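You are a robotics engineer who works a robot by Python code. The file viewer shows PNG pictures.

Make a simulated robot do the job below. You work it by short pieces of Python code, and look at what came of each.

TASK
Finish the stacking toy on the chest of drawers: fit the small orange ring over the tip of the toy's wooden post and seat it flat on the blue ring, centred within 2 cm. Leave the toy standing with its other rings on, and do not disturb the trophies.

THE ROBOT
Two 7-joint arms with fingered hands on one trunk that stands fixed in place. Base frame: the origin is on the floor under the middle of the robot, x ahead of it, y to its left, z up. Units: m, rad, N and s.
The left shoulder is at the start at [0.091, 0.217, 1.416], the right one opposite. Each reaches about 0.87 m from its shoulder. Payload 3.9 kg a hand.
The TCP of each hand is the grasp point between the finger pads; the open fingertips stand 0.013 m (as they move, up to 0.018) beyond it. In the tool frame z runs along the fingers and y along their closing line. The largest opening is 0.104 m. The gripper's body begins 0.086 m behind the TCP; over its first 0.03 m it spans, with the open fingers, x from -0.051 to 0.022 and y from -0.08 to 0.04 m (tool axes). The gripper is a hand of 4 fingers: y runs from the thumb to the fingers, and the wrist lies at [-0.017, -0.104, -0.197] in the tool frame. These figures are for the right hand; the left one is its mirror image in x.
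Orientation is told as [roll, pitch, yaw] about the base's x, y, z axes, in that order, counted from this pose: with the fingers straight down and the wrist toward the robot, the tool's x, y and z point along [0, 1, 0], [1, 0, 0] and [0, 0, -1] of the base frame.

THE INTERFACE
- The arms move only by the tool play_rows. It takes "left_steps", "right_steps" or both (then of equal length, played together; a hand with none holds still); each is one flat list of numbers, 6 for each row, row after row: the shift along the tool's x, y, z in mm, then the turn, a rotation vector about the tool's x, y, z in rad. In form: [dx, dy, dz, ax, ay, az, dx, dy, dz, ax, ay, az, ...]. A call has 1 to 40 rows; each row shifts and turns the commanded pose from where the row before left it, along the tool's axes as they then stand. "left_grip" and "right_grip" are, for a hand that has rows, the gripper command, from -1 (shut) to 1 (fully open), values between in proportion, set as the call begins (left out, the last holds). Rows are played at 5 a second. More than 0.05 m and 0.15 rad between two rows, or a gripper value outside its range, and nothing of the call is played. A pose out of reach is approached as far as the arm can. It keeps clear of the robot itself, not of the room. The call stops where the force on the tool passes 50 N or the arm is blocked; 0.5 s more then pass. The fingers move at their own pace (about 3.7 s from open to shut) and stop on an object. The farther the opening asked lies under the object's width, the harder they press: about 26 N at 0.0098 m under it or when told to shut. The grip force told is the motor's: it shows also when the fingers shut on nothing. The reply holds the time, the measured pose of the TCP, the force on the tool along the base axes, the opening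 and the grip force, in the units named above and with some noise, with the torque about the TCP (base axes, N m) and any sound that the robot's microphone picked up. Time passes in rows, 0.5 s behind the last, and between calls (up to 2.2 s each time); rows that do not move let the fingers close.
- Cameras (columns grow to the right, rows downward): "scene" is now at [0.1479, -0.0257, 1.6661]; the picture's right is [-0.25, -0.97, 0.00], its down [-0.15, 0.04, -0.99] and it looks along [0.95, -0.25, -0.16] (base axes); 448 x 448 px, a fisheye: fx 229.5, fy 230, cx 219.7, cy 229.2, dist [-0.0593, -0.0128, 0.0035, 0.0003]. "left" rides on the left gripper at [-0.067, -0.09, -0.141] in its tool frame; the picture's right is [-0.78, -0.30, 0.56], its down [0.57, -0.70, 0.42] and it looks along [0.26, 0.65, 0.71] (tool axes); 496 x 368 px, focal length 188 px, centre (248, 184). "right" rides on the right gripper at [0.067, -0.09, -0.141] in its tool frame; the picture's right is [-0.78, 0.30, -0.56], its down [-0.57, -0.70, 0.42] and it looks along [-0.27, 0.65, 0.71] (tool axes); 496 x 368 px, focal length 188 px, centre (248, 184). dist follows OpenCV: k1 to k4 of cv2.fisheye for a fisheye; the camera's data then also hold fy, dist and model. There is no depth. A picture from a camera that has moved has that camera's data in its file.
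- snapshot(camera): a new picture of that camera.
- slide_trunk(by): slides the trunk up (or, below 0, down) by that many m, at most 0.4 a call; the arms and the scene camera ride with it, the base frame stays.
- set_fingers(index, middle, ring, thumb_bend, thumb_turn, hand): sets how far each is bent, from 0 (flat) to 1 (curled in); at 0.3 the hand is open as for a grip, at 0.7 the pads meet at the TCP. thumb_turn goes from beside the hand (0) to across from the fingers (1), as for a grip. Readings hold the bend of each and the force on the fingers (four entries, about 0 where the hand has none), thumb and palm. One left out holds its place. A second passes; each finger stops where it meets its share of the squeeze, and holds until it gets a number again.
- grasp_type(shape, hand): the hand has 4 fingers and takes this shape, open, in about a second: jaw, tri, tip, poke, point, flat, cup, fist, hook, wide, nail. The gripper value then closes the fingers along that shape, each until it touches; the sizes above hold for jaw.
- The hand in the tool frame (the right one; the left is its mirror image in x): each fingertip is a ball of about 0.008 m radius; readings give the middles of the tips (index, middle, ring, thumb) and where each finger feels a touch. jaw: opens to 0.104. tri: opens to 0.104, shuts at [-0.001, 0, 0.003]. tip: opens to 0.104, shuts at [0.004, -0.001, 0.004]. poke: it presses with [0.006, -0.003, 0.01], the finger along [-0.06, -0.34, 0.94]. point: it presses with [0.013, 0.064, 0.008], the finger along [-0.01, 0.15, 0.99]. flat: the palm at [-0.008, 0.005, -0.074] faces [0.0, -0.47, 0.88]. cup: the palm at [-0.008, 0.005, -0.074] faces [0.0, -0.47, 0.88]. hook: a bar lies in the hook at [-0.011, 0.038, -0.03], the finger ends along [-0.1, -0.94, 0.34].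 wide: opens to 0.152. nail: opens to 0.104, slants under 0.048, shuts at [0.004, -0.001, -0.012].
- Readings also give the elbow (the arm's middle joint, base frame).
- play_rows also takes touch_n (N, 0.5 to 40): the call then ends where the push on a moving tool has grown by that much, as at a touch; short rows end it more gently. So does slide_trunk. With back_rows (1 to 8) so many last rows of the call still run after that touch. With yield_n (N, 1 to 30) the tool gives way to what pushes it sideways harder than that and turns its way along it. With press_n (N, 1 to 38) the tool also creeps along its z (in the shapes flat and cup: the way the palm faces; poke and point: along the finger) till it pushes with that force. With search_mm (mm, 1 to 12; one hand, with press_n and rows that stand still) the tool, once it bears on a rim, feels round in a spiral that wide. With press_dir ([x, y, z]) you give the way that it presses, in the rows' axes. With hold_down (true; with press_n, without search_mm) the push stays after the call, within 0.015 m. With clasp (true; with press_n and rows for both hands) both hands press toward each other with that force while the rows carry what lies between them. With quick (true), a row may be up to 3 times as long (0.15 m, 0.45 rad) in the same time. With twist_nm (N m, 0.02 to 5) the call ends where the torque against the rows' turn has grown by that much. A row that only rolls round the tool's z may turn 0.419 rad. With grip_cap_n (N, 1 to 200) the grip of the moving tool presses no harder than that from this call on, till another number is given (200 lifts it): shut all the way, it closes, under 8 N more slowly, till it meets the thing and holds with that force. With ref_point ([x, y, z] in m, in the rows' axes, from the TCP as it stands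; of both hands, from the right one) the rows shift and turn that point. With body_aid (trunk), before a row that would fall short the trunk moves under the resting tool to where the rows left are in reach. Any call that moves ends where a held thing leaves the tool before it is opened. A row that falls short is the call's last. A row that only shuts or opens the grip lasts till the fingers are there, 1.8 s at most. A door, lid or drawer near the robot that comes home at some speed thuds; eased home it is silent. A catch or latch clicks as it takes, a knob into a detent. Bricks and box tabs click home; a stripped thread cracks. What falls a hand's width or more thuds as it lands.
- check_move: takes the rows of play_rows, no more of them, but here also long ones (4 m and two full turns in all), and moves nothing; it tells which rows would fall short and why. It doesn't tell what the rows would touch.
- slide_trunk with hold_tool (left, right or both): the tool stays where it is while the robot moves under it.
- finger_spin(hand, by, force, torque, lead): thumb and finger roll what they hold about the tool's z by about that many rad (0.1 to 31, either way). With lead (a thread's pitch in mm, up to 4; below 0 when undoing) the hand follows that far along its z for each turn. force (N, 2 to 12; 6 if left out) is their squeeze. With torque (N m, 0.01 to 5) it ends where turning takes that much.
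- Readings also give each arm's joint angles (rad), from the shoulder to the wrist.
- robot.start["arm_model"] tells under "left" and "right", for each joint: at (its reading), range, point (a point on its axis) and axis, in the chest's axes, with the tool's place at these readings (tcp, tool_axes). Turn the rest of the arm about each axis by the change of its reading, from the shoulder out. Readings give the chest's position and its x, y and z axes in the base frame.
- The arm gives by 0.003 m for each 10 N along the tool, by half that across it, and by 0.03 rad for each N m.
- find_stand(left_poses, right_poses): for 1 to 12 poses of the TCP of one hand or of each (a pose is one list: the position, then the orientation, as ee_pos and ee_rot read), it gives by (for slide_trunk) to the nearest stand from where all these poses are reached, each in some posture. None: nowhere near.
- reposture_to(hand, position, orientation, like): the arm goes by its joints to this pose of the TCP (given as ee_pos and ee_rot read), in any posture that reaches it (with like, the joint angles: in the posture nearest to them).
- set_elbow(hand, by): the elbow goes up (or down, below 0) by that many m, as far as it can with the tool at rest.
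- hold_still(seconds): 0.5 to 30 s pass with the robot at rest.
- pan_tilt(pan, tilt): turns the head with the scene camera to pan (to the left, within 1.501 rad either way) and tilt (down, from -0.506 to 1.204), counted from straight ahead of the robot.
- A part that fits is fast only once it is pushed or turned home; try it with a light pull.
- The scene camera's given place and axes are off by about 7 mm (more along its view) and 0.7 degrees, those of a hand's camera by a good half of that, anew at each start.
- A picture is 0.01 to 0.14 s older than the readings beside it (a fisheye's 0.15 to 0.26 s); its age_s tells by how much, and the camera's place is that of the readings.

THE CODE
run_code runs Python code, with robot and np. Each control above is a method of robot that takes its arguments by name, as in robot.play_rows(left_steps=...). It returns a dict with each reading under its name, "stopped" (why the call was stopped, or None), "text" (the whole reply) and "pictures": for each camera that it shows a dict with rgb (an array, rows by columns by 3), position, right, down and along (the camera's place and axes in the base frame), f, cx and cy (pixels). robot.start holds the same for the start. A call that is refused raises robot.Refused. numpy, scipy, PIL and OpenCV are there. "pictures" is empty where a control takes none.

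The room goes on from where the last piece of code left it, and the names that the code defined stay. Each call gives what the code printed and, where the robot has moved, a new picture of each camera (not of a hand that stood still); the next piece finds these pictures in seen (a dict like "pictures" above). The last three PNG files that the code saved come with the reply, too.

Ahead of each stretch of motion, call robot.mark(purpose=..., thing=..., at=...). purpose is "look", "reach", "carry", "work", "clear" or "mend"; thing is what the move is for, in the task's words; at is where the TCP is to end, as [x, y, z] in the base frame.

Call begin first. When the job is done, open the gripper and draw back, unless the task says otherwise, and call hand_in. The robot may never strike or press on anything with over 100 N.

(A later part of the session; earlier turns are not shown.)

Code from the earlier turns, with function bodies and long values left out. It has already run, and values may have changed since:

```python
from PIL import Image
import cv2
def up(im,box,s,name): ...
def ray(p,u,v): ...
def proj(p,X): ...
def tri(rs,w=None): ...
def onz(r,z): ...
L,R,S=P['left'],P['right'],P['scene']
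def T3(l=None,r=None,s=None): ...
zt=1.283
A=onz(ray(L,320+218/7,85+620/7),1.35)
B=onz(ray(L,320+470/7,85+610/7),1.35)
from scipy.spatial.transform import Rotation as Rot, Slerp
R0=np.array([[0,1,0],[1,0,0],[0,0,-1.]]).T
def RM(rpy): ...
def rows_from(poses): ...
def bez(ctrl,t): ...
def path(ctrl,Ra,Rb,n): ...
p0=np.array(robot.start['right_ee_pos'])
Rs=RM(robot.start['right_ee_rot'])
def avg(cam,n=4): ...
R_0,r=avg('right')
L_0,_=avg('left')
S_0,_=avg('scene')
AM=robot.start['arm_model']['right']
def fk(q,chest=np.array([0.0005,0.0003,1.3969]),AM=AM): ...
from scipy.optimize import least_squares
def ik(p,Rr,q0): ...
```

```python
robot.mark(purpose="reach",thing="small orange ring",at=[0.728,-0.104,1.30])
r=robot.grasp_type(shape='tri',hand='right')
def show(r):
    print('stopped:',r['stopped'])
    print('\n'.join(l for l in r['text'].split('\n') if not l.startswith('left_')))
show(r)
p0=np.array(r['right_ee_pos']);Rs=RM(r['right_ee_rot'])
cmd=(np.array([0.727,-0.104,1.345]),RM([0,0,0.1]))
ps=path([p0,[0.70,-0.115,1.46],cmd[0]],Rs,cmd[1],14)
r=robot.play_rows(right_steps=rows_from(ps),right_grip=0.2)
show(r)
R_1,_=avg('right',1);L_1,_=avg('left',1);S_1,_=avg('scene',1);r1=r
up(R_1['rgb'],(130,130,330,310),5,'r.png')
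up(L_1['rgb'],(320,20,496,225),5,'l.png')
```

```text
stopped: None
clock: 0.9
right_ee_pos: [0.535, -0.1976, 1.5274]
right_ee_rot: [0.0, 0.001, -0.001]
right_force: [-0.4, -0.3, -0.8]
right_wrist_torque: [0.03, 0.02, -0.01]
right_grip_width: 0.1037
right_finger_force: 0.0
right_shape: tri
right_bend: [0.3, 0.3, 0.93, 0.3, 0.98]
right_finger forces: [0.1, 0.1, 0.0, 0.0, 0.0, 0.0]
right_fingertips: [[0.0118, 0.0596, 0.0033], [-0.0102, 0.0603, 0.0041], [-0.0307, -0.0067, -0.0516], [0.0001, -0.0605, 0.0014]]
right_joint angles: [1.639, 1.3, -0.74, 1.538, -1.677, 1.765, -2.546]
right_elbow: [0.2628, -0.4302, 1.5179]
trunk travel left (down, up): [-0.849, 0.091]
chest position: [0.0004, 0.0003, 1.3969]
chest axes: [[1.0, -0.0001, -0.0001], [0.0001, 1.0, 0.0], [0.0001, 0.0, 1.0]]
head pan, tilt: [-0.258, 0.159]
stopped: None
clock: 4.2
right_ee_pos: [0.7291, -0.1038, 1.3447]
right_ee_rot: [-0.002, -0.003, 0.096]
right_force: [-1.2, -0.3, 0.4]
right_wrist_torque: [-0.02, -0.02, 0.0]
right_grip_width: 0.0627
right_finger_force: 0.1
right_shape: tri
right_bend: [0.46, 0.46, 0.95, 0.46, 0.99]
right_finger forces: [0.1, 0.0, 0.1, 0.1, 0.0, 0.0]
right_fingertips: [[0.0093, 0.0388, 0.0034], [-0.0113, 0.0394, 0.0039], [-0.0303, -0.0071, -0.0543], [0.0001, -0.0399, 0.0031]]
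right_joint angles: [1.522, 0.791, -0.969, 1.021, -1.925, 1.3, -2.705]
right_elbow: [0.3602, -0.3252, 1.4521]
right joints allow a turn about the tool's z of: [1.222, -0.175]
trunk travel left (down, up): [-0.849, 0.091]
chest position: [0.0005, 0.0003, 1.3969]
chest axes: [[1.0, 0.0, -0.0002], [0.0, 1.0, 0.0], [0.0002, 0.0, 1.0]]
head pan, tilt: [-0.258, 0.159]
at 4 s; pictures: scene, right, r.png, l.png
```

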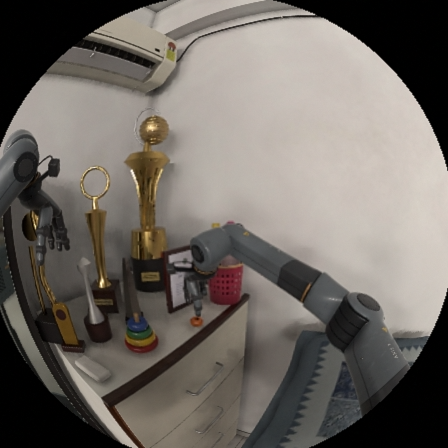

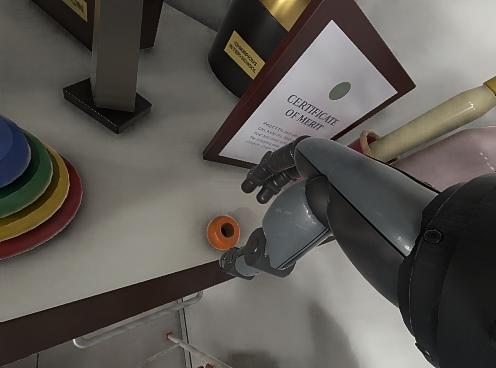

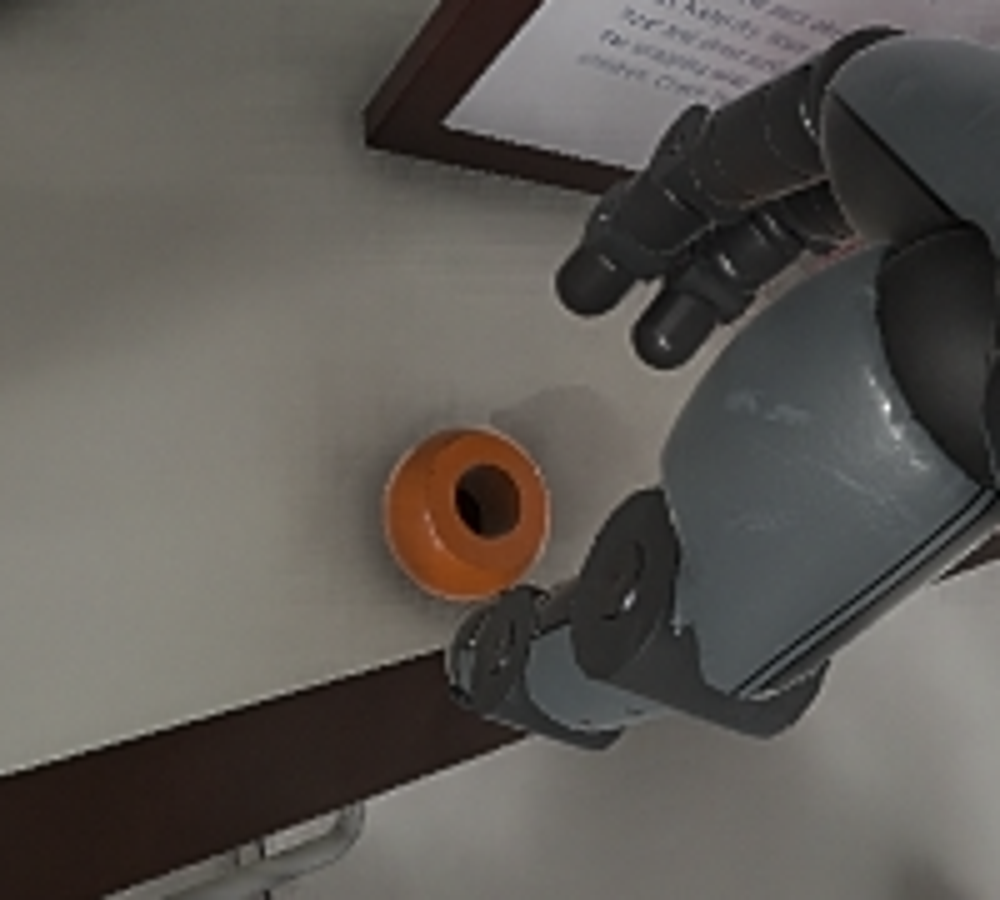

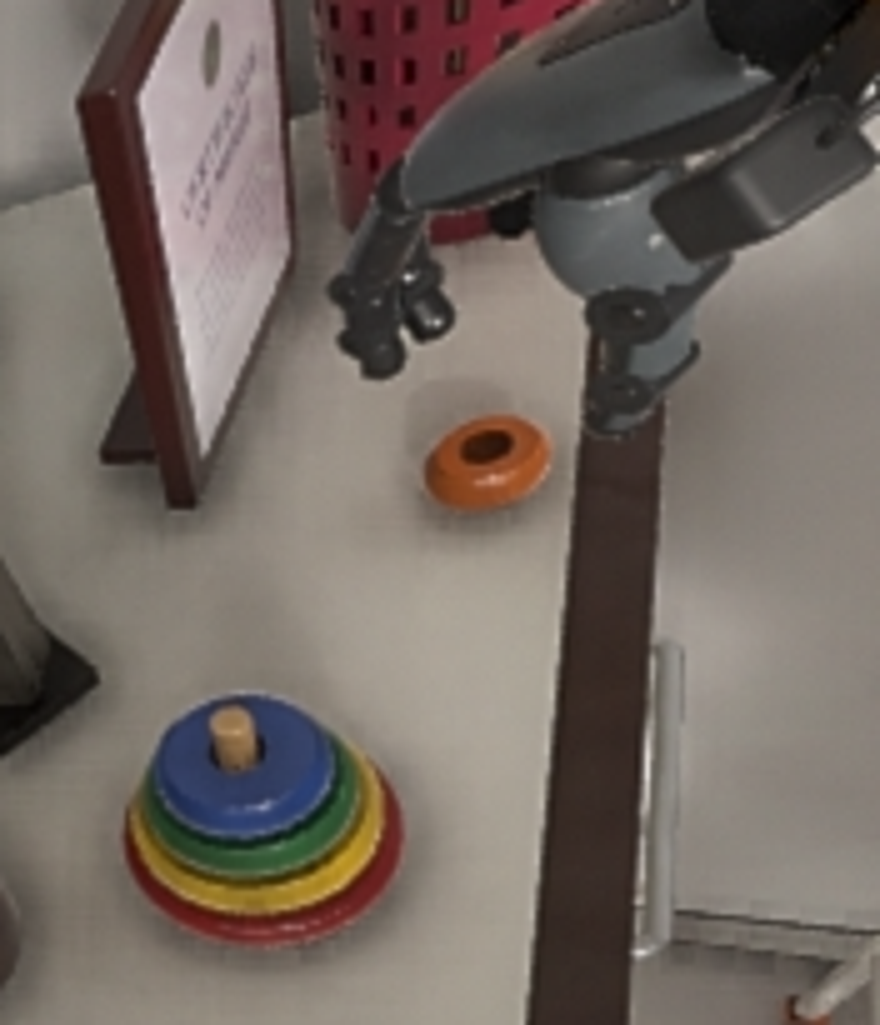

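```python
def tips(r): return np.array(r['right_ee_pos'])+np.array(r['right_fingertips'])@RM(r['right_ee_rot']).T
print((proj(R_1,tips(r1))-[130,130])*5)
print((proj(L_1,tips(r1))-[320,20])*5)
print(tri([ray(L,417.57,109.3),ray(R,188.2,159.7),ray(R_1,130+488/5,130+501/5)]))
print(tri([ray(R,188.2,159.7),ray(R_1,130+488/5,130+501/5)]))
def grid(items,name,half=10,s=14,cols=5):
    from PIL import ImageDraw
    W=2*half*s;rows=(len(items)+cols-1)//cols
    im=Image.new('RGB',(W*cols,W*rows))
    for i,(p,u,v,lab) in enumerate(items):
        M=np.array([[1/s,0,u-half-0.5+0.5/s],[0,1/s,v-half-0.5+0.5/s]])
        c=cv2.warpAffine(np.asarray(p['rgb'],np.float32),M,(W,W),flags=cv2.INTER_CUBIC|cv2.WARP_INVERSE_MAP)
        c=Image.fromarray((255*np.clip(c/255,0,1)**0.7).astype(np.uint8));d=ImageDraw.Draw(c)
        d.line([W/2-7,W/2,W/2+7,W/2],fill=(0,255,0));d.line([W/2,W/2-7,W/2,W/2+7],fill=(0,255,0));d.text((3,3),lab,fill=(255,255,0))
        im.paste(c,((i%cols)*W,(i//cols)*W))
    im.save(name)
up(R_1['rgb'],(0,0,496,368),3,'r.png')
up(S_1['rgb'],(150,240,250,340),9,'s.png')
```

```text
[[605.3683 285.1699]
 [677.137  337.4242]
 [942.3185 495.2622]
 [511.1492 663.6093]]
[[378.2248 357.8262]
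 [423.2215 320.393 ]
 [619.8207 172.2229]
 [605.9402 409.6265]]
(array([ 0.7298, -0.1041,  1.3017]), [0.0013, 0.0003, 0.0016])
(array([ 0.7326, -0.1042,  1.2984]), [0.0006, 0.0006])
at 4 s; pictures: r.png, s.png
```

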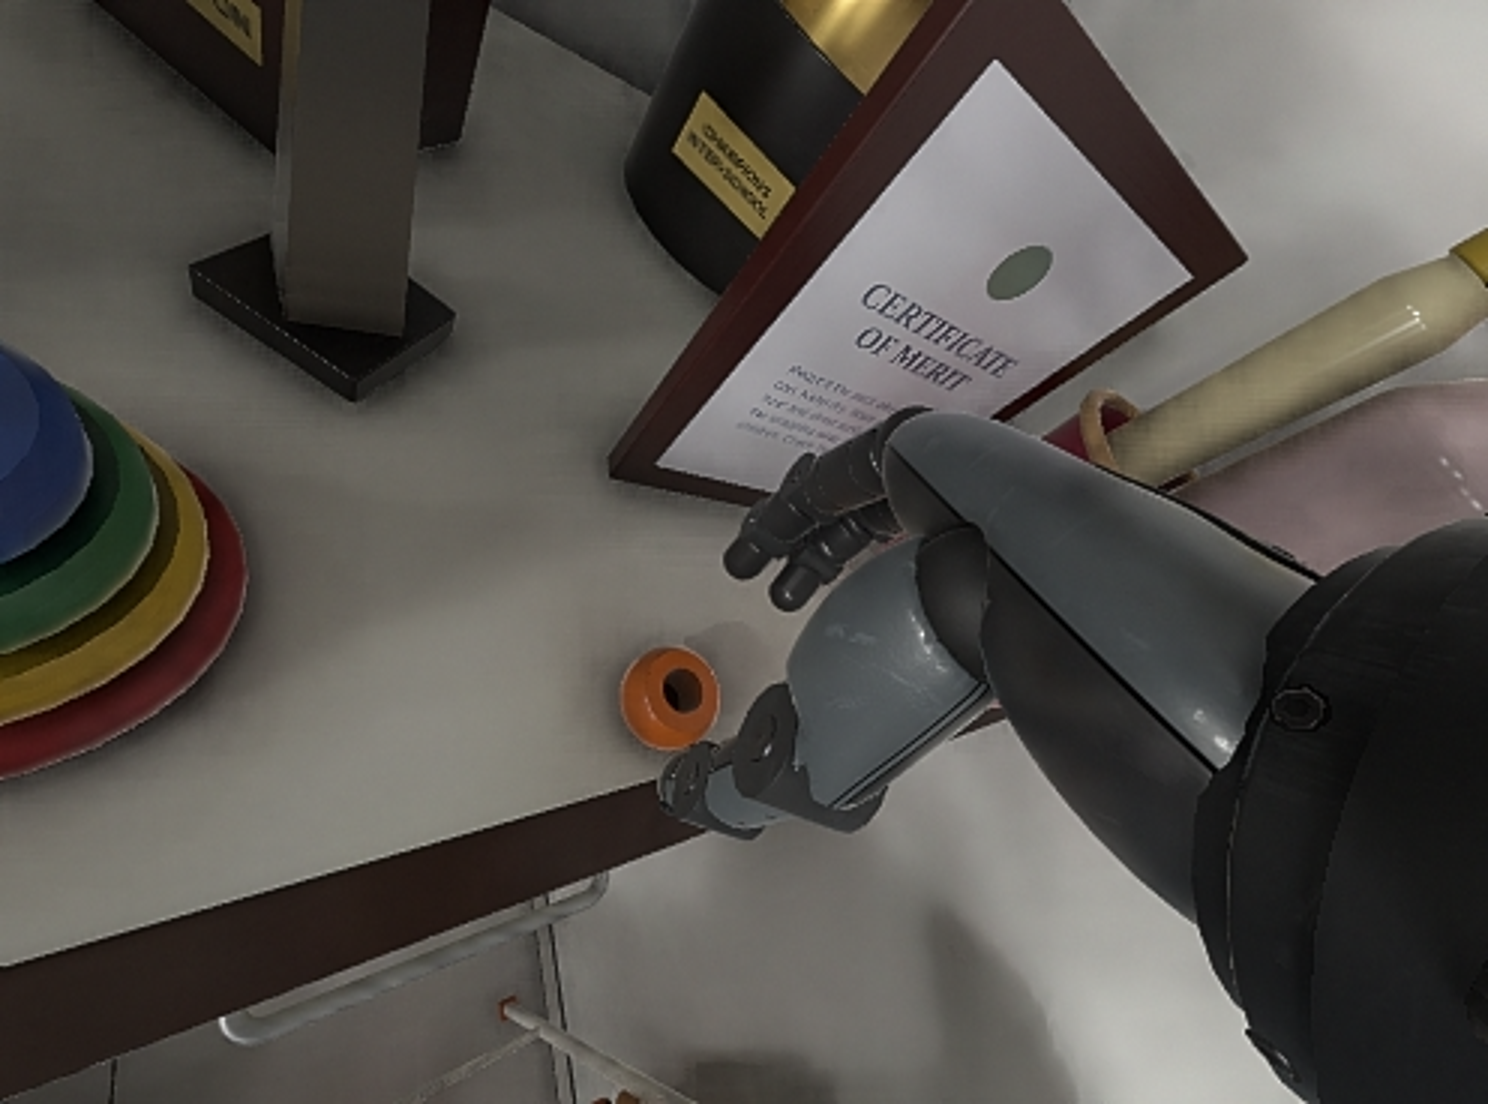

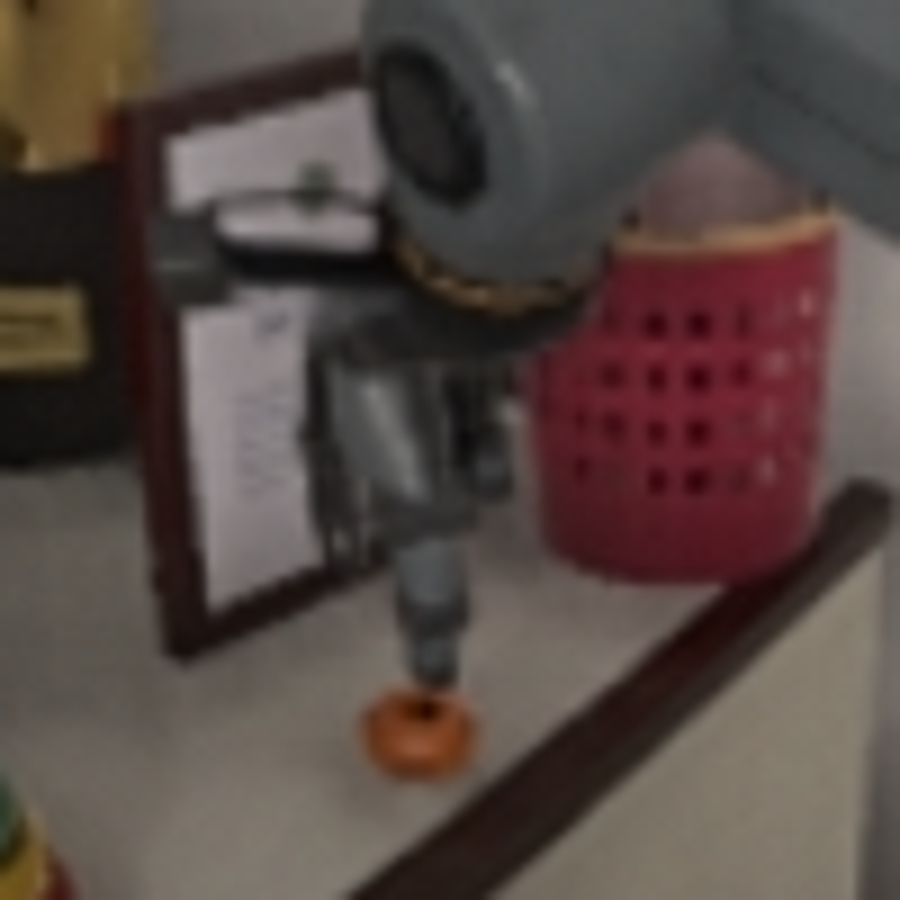

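```python
views={'L0':('L',L_0),'R0':('R',R_0),'S0':('S',S_0),'R1':('R',R_1),'L1':('L',L_1),'S1':('S',S_1)}
t3=lambda u,v:(u/3,v/3)
obs={
'ring':{'L0':(417.57,109.3),'R0':(188.2,159.8),'S0':(196.9,318.9),'R1':(227.6,230.2)},
'post':{'L0':(366.6,163.6),'R0':(86.5,102.8),'S0':(135.7,312.9)},
'paperBL':{'L0':(320+284/7,85+190/7),'R0':(40+859/6,80+272/6),'S0':(90+583/7,270+268/7),'R1':(130+442/5,130+126/5)},
'paperTL':{'L0':t3(1042,117),'R0':t3(637,190),'S0':t3(505,766),'R1':t3(996,59)},
'paperTR':{'R0':t3(791,262),'S0':t3(596,741),'R1':t3(1194,278)},
'seal':{'L0':t3(1087,92),'R0':t3(698,265),'S0':t3(555,783),'R1':t3(1020,273)},
'frameBL':{'L0':(320+275/7,85+256/7),'R0':(40+812/6,80+288/6),'R1':(130+366/5,130+148/5),'S0':(90+563/7,270+304/7)},
'obF':{'L0':(320+139/7,85+494/7),'R0':(40+536/6,80+209/6),'R1':t3(354,402)},
'frameTR':{'R0':t3(815,249),'R1':t3(1249,259)},
}
known=[('R1',tips(r1)[0],(130+587/5,130+285/5),1.0),('R1',tips(r1)[1],(130+663/5,130+338/5),1.0),
       ('L1',tips(r1)[0],(320+380/5,20+359/5),0.8),('L1',tips(r1)[1],(320+430/5,20+319/5),0.8)]
def adj(p,c):
    B=np.array([p['right'],p['down'],p['along']]).T
    q=dict(p);q['position']=np.array(p['position'])+B@c[:3]
    B2=B@Rot.from_rotvec(c[3:]).as_matrix();q['right'],q['down'],q['along']=B2.T
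    return q
def BA():
    names=list(obs)
    X0=[tri([ray(views[v][1],*uv) for v,uv in obs[n].items()])[0] for n in names]
    def f(x,pr=False):
        C={'L':x[:6],'R':x[6:12],'S':x[12:18]}
        V={k:adj(p,C[c]) for k,(c,p) in views.items()}
        res=[C['L']/np.r_[[.0025]*3,[.005]*3],C['R']/np.r_[[.0025]*3,[.005]*3],C['S']/np.r_[[.005]*3,[.009]*3]]
        for i,n in enumerate(names):
            for v,uv in obs[n].items():
                e=proj(V[v],x[18+3*i:21+3*i])[0]-uv;res.append(e/0.4)
                if pr and np.abs(e).max()>0.6: print(n,v,e)
        for v,X,uv,s in known:
            e=proj(V[v],X)[0]-uv;res.append(e/s)
            if pr: print('tip',v,e)
        return np.concatenate(res)
    s=least_squares(f,np.r_[np.zeros(18),np.concatenate(X0)],x_scale=0.001)
    f(s.x,True);sd=np.sqrt(np.diag(np.linalg.inv(s.jac.T@s.jac)))
    C={'L':s.x[:6],'R':s.x[6:12],'S':s.x[12:18]};print(C)
    X={n:s.x[18+3*i:21+3*i] for i,n in enumerate(names)}
    for i,n in enumerate(names): print(n,X[n],sd[18+3*i:21+3*i])
    return C,X
C,X=BA()
A=adj(R_1,C['R'])
# silhouette centre -> mid height
for z in (1.288,1.290,1.292,1.294): print(z,onz(ray(A,130+467/5,130+514/5),z),onz(ray(adj(L_0,C['L']),320+684/7,85+192/7),z))
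from PIL import ImageDraw
def overlay(p,circs,box,s,name):
    x0,y0,x1,y1=box
    c=Image.fromarray((255*(np.asarray(p['rgb'])/255)**0.75).astype(np.uint8)).crop(box).resize(((x1-x0)*s,(y1-y0)*s),Image.BICUBIC);d=ImageDraw.Draw(c)
    a=np.linspace(0,2*np.pi,48,endpoint=False)
    for cen,rad,col in circs:
        for u,v in (proj(p,cen+rad*np.stack([np.cos(a),np.sin(a),0*a],1))-[x0,y0])*s: d.ellipse([u-1.2,v-1.2,u+1.2,v+1.2],fill=col)
    c.save(name)
ez=np.array([0,0,1.])
g=X['ring']
overlay(A,[(g,0.008,'lime'),(g,0.0135,'cyan'),(g-ez*0.010,0.0195,'yellow'),(g-ez*0.020,0.008,'red'),(g-ez*0.020,0.0135,'white')],(198,208,250,260),18,'r.png')
```

```text
tip R1 [ 0.6945 -0.2146]
tip R1 [-0.3105 -0.5885]
tip L1 [ 0.765  -0.0047]
tip L1 [-0.1316  0.4907]
{'L': array([ 0.0006, -0.0006,  0.0025, -0.0004, -0.0001, -0.0043]), 'R': array([ 0.0019, -0.0013, -0.0031, -0.0075,  0.0063,  0.0016]), 'S': array([ 0.0008,  0.0034,  0.0021, -0.0068,  0.0016,  0.0025])}
ring [ 0.7358 -0.1088  1.2949] [0.0017 0.0012 0.0022]
post [0.6497 0.0564 1.3775] [0.0016 0.0009 0.0021]
paperBL [ 0.8208 -0.0451  1.2924] [0.0023 0.001  0.0024]
paperTL [ 0.8183 -0.0441  1.4754] [0.0019 0.001  0.0013]
paperTR [ 0.8966 -0.1487  1.4755] [0.0024 0.0013 0.0014]
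seal [ 0.8562 -0.0958  1.4437] [0.0022 0.0011 0.0014]
frameBL [ 0.8104 -0.033   1.277 ] [0.0022 0.0009 0.0025]
obF [0.7589 0.0549 1.2764] [0.0018 0.001  0.0025]
frameTR [ 0.9065 -0.1582  1.49  ] [0.0023 0.0014 0.0014]
1.288 [ 0.7337 -0.108   1.288 ] [ 0.733  -0.1076  1.288 ]
1.29 [ 0.7327 -0.1074  1.29  ] [ 0.7318 -0.1064  1.29  ]
1.292 [ 0.7317 -0.1068  1.292 ] [ 0.7306 -0.1051  1.292 ]
1.294 [ 0.7307 -0.1062  1.294 ] [ 0.7293 -0.1039  1.294 ]
at 4 s; pictures: r.png
```

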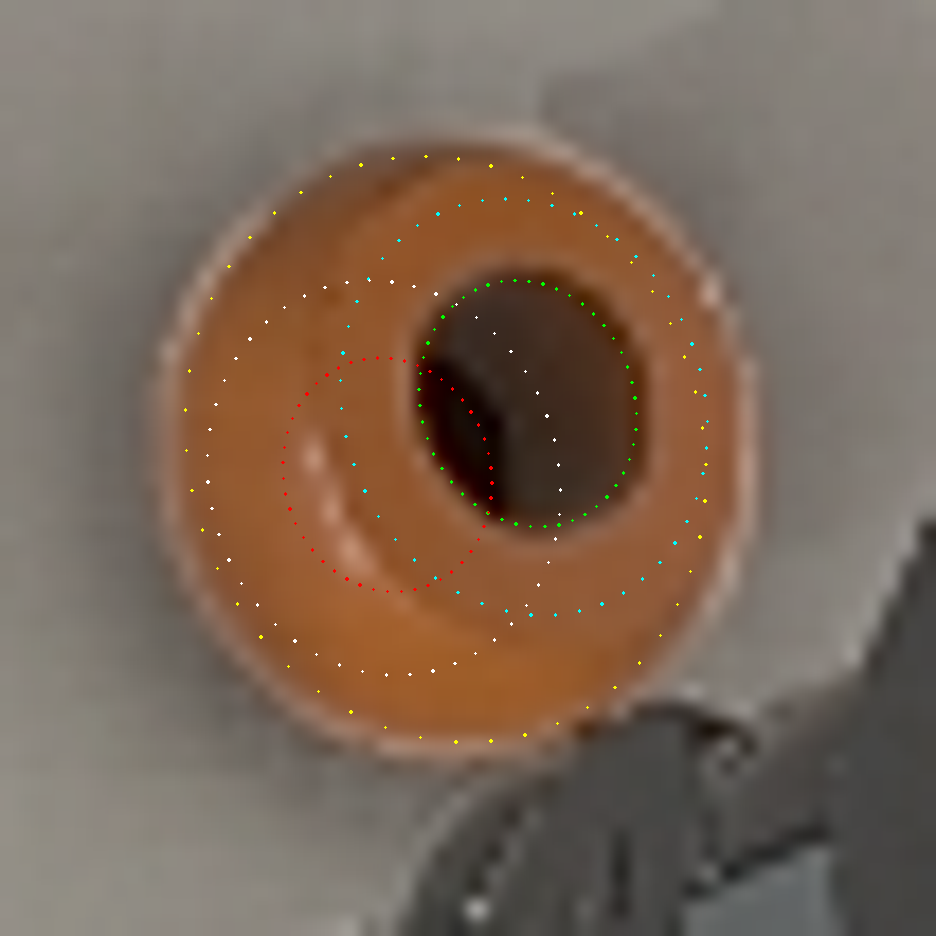

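```python
robot.mark(purpose="reach",thing="small orange ring",at=[0.734,-0.107,1.29])
Rc=RM([0,0,0.1])
a=np.array([0.7285,-0.1039,1.3448])
zs=[1.3448,1.340,1.335,1.330,1.325,1.320,1.315,1.310,1.305,1.301,1.298,1.2955,1.2935,1.292,1.2905,1.289,1.2875,1.286,1.2845,1.283]
ps=[]
for z in zs:
    u=min(1,(a[2]-z)/0.03);u=3*u*u-2*u**3
    ps.append((np.r_[a[:2]+(np.array([0.734,-0.1072])-a[:2])*u,z],Rc))
rows=rows_from(ps)+[0,0,-1.8,0,0,0]
r=robot.play_rows(right_steps=rows,touch_n=2.5,back_rows=1)
show(r)
R_2,_=avg('right',1);L_2,_=avg('left',1);r2=r
up(R_2['rgb'],(190,160,310,290),8,'r.png')
up(L_2['rgb'],(370,60,470,150),9,'l.png')
```

```text
stopped: None
clock: 8.9
right_ee_pos: [0.7337, -0.1076, 1.2906]
right_ee_rot: [-0.002, -0.003, 0.096]
right_force: [-0.5, 0.1, 0.0]
right_wrist_torque: [-0.03, -0.03, 0.01]
right_grip_width: 0.0635
right_finger_force: 0.0
right_shape: tri
right_bend: [0.46, 0.46, 0.95, 0.45, 1.0]
right_finger forces: [0.0, 0.0, 0.1, 0.0, 0.0, 0.1]
right_fingertips: [[0.0093, 0.0388, 0.0034], [-0.0113, 0.0394, 0.0039], [-0.0303, -0.0071, -0.0543], [0.0001, -0.0399, 0.0031]]
right_joint angles: [1.442, 0.789, -1.0, 1.051, -1.95, 1.213, -2.679]
right_elbow: [0.3567, -0.3345, 1.4275]
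right joints allow a turn about the tool's z of: [1.222, -0.175]
a touch in row 18; it went on from row 20
trunk travel left (down, up): [-0.849, 0.091]
chest position: [0.0006, 0.0003, 1.3969]
chest axes: [[1.0, 0.0, -0.0003], [0.0, 1.0, 0.0], [0.0003, 0.0, 1.0]]
head pan, tilt: [-0.258, 0.159]
at 9 s; pictures: scene, right, r.png, l.png
```

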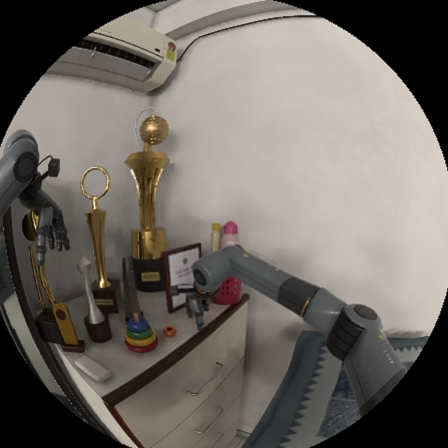

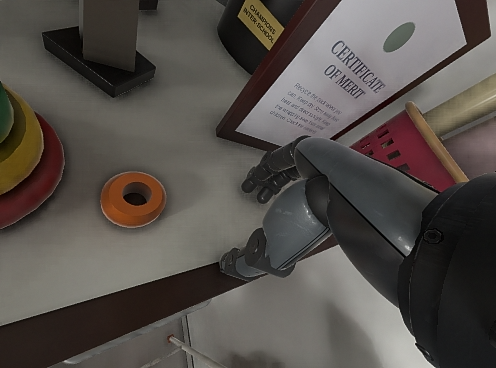

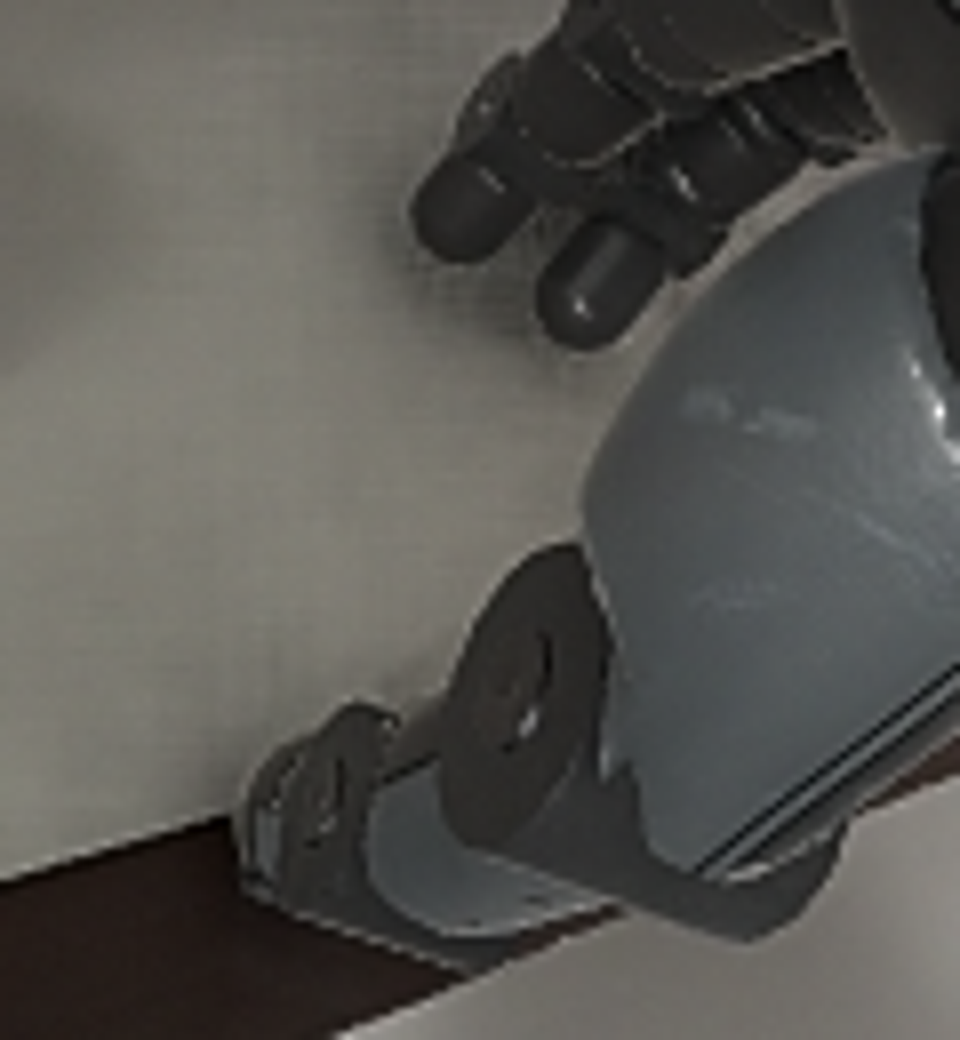

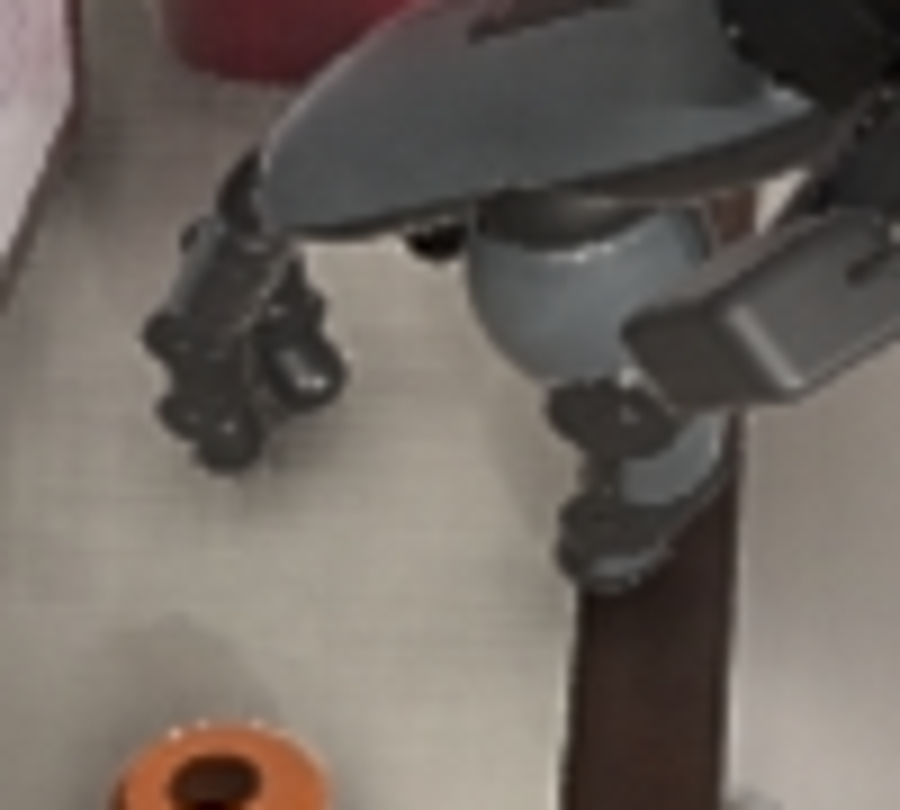

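```python
R_2,_=avg('right',1);L_2,_=avg('left',1);S_2,_=avg('scene',1)
up(R_2['rgb'],(85,155,185,245),10,'r.png')
up(L_2['rgb'],(320,85,460,225),7,'l.png')
up(R_2['rgb'],(0,0,496,368),3,'r3.png')
```

```text
at 9 s; pictures: r.png, l.png, r3.png
```

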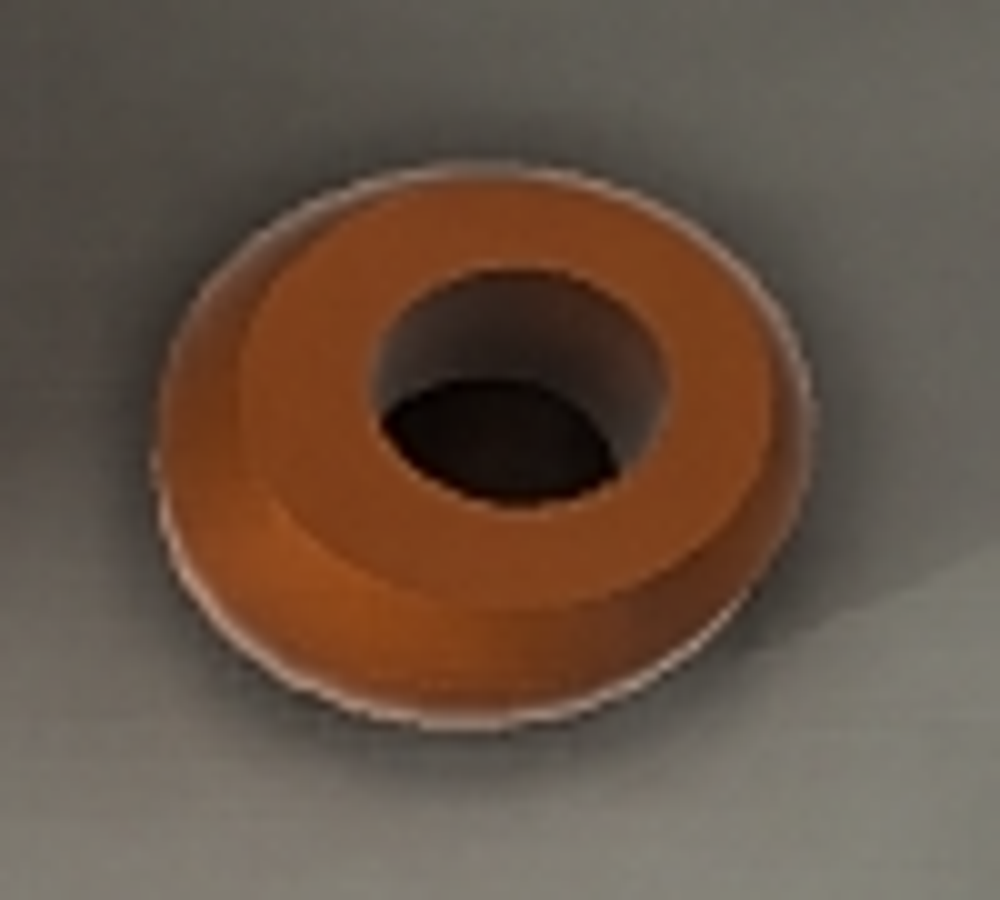

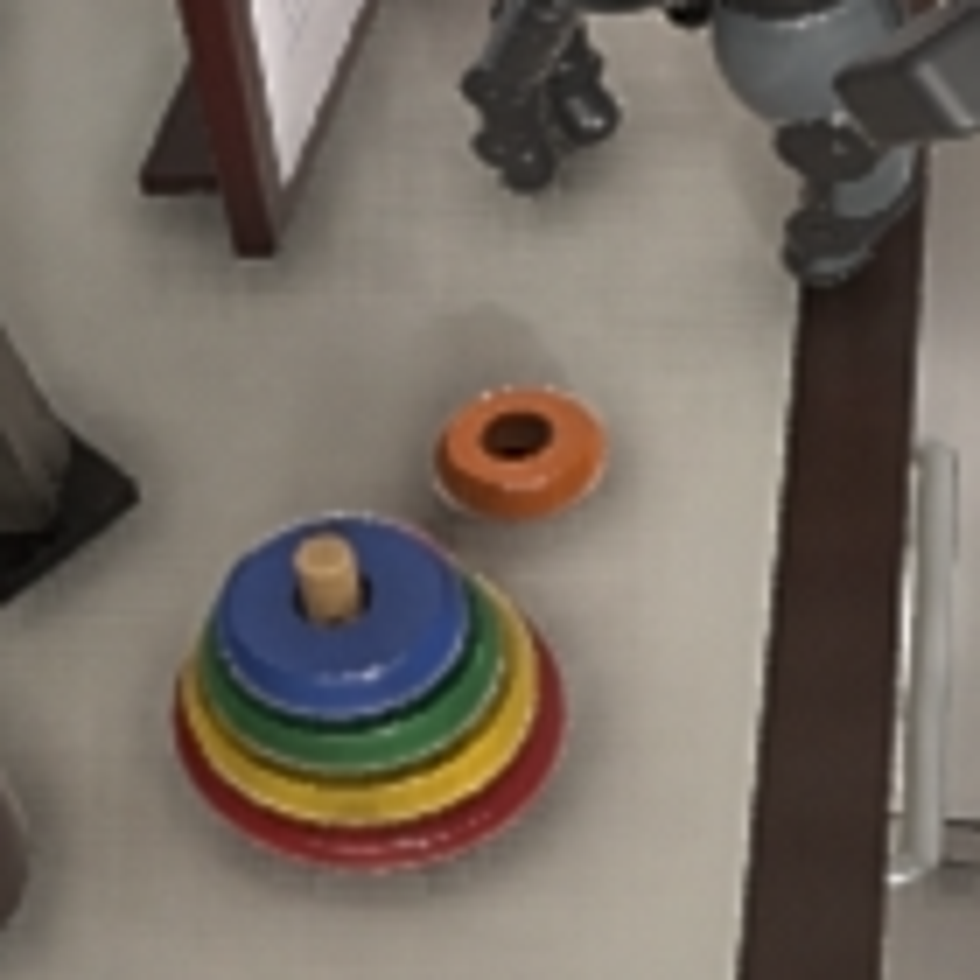

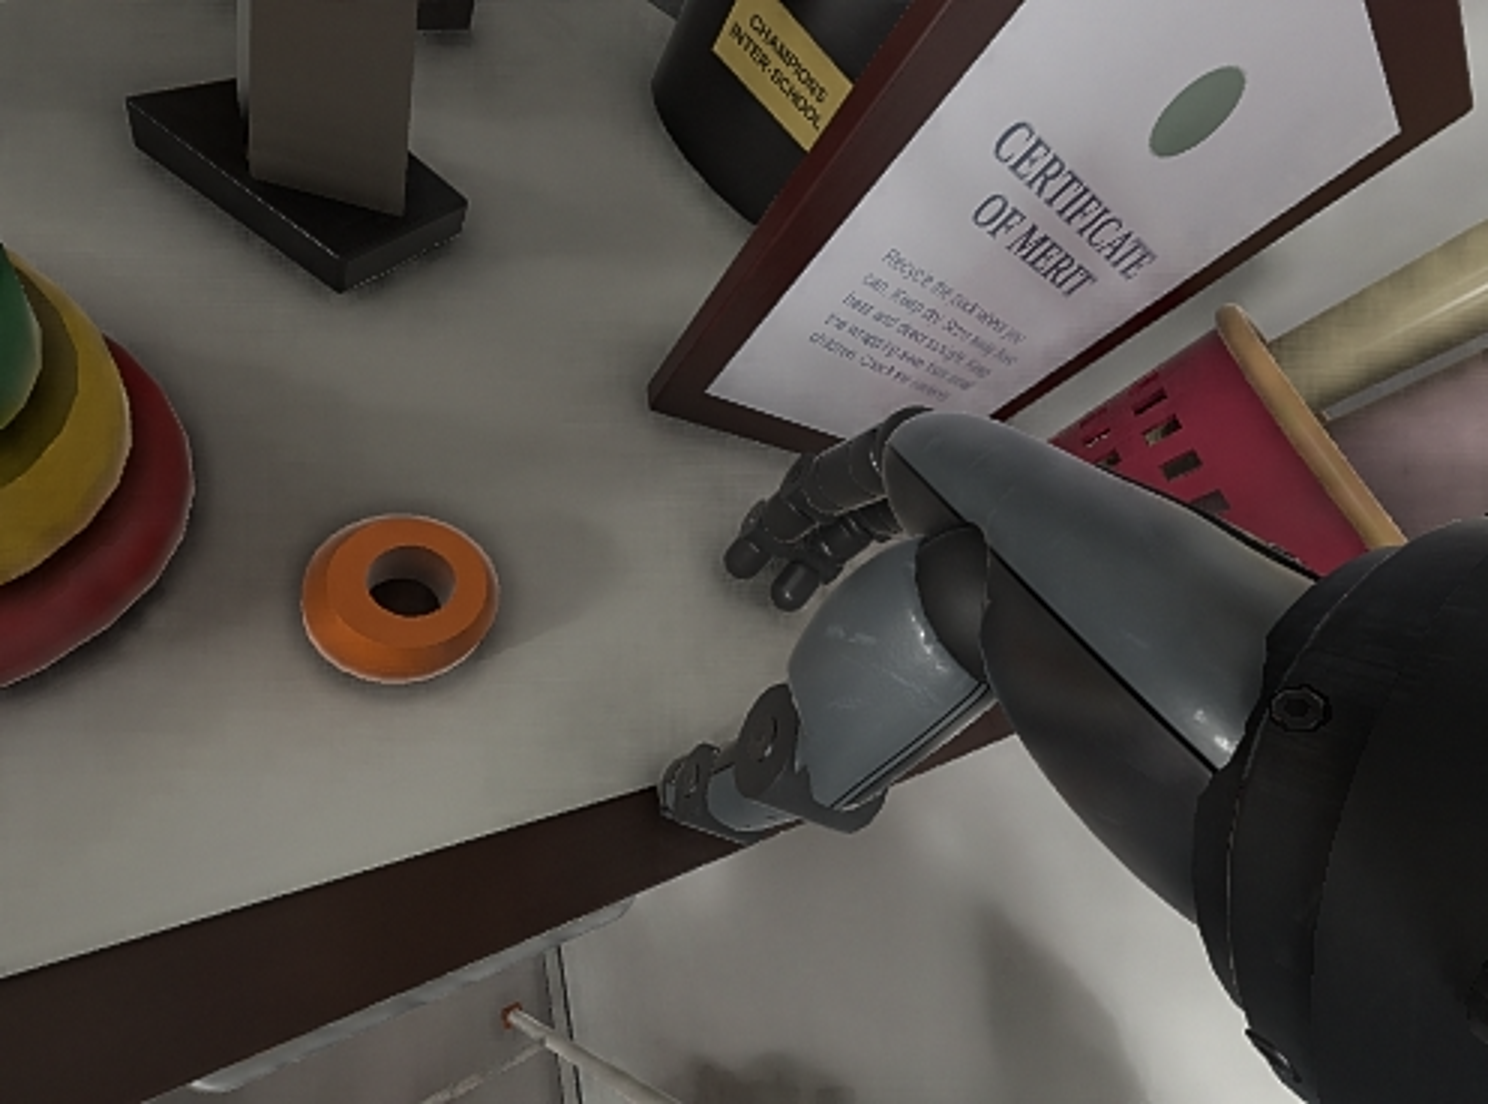

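```python
views.update({'R2':('R',R_2),'L2':('L',L_2),'S2':('S',S_2)})
obs['ring2']={'R2':(85+52.0,155+38.7),'L2':(320+517/7,85+435/7)}
obs['paperBL']['R2']=t3(706,393);obs['paperTR']['R2']=t3(1400,131);obs['seal']['R2']=t3(1197,112)
obs['frameBL']['R2']=t3(649,408);obs['obF']['R2']=t3(340,294);obs['frameTR']['R2']=t3(1474,107)
known+=[('L2',tips(r2)[0],(370+227/9,60+440/9),0.8),('L2',tips(r2)[1],(370+309/9,60+376/9),0.8)]
C,X=BA()
g=X['ring2'];A=adj(R_2,C['R'])
overlay(A,[(g,0.0085,'lime'),(g,0.0155,'cyan'),(g-ez*0.010,0.0205,'yellow'),(g-ez*0.020,0.0085,'red')],(85,155,185,245),10,'r.png')
print(g-X['post'],np.linalg.norm((g-X['post'])[:2]))
```

```text
paperTL R0 [0.2582 0.6107]
paperTL S0 [0.6461 0.1287]
paperTR R1 [ 0.2547 -0.7517]
paperTR R2 [0.0747 0.6871]
frameBL R1 [-0.1623 -0.6797]
frameTR R0 [-0.4878  0.6873]
frameTR R1 [ 0.5325 -0.6231]
tip R1 [ 1.2122 -0.1301]
tip R1 [ 0.1476 -0.615 ]
tip L1 [0.3042 0.178 ]
tip L1 [-0.5962  0.6615]
tip L2 [0.9037 0.0375]
tip L2 [-0.0001  0.5053]
{'L': array([ 0.0015, -0.0011,  0.0037,  0.0007,  0.001 , -0.0035]), 'R': array([ 0.0022, -0.0014, -0.0047, -0.0071,  0.0019,  0.0044]), 'S': array([-0.0009,  0.0038,  0.0058, -0.0066,  0.0023,  0.0069])}
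ring [ 0.7328 -0.1067  1.2988] [0.0015 0.0011 0.002 ]
post [0.6474 0.0568 1.3814] [0.0015 0.0009 0.0019]
paperBL [ 0.8154 -0.0438  1.2986] [0.002  0.0009 0.0019]
paperTL [ 0.8162 -0.0438  1.4765] [0.0017 0.0009 0.0013]
paperTR [ 0.8923 -0.1466  1.4766] [0.0016 0.0011 0.0013]
seal [ 0.8522 -0.0944  1.4455] [0.0016 0.001  0.0013]
frameBL [ 0.8052 -0.0315  1.2831] [0.0019 0.0009 0.0021]
obF [0.7551 0.0548 1.2818] [0.0015 0.001  0.0019]
frameTR [ 0.9014 -0.1563  1.4907] [0.0016 0.0012 0.0013]
ring2 [ 0.6903 -0.0227  1.3005] [0.0014 0.0009 0.0022]
[ 0.0429 -0.0796 -0.081 ] 0.09039270858790038
at 9 s; pictures: r.png
```

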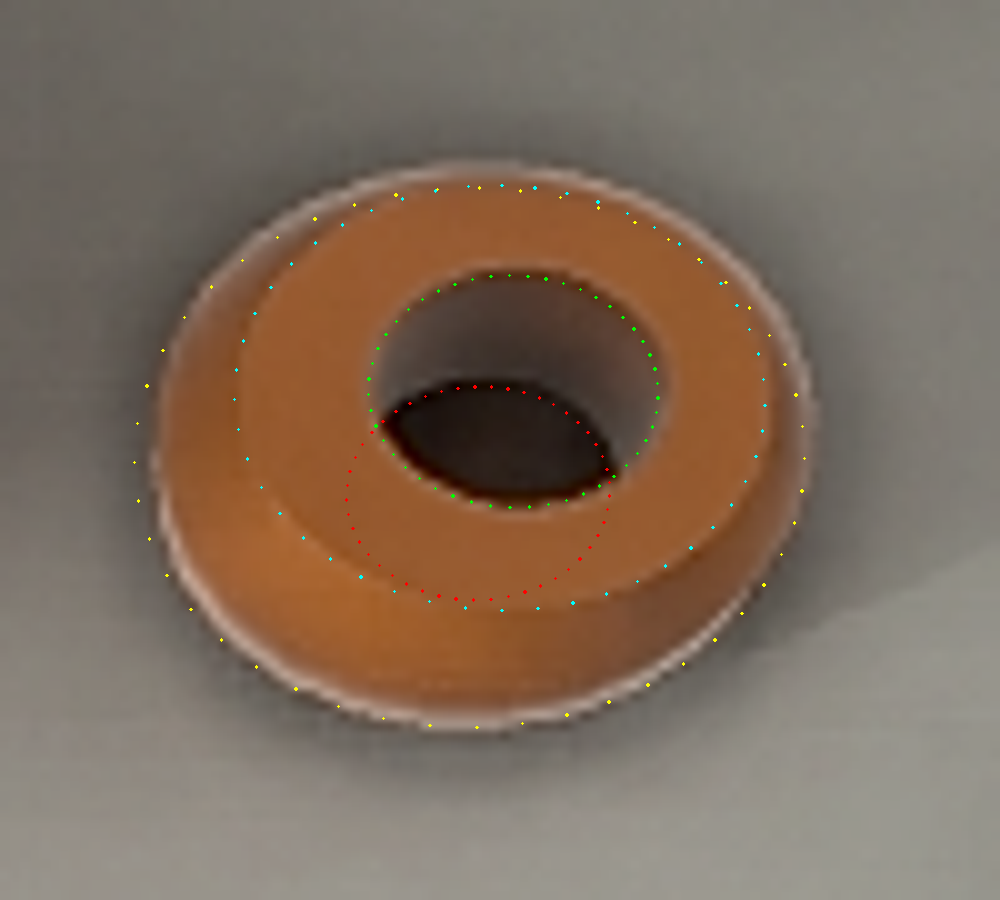

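```python
tgt=np.array([0.690,-0.0225,1.2908])
robot.mark(purpose="mend",thing="small orange ring",at=tgt.tolist())
a=np.array(r2['right_ee_pos'])
ps=path([a,a+[-0.008,0.005,0.048],tgt+[0,0,0.048],tgt],Rc,Rc,12)
r=robot.play_rows(right_steps=rows_from(ps))
show(r)
R_3,_=avg('right',1);L_3,_=avg('left',1);r3=r
up(R_3['rgb'],(190,160,310,290),8,'r.png')
up(L_3['rgb'],(320,85,460,225),7,'l.png')
```

```text
stopped: None
clock: 11.6
right_ee_pos: [0.6899, -0.0225, 1.2917]
right_ee_rot: [-0.002, -0.003, 0.096]
right_force: [0.4, -0.3, -0.6]
right_wrist_torque: [0.01, 0.01, -0.02]
right_grip_width: 0.0629
right_finger_force: 0.1
right_shape: tri
right_bend: [0.46, 0.46, 0.95, 0.46, 1.0]
right_finger forces: [0.0, 0.0, 0.1, 0.1, 0.0, 0.0]
right_fingertips: [[0.0093, 0.0388, 0.0034], [-0.0113, 0.0394, 0.0039], [-0.0303, -0.0071, -0.0543], [0.0001, -0.0399, 0.0031]]
right_joint angles: [1.503, 0.71, -1.054, 1.192, -2.009, 1.286, -2.442]
right_elbow: [0.3674, -0.308, 1.436]
right joints allow a turn about the tool's z of: [1.396, -0.349]
trunk travel left (down, up): [-0.849, 0.091]
chest position: [0.0005, 0.0003, 1.3969]
chest axes: [[1.0, 0.0, -0.0002], [0.0, 1.0, 0.0], [0.0002, 0.0, 1.0]]
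head pan, tilt: [-0.258, 0.159]
at 12 s; pictures: scene, right, r.png, l.png
```

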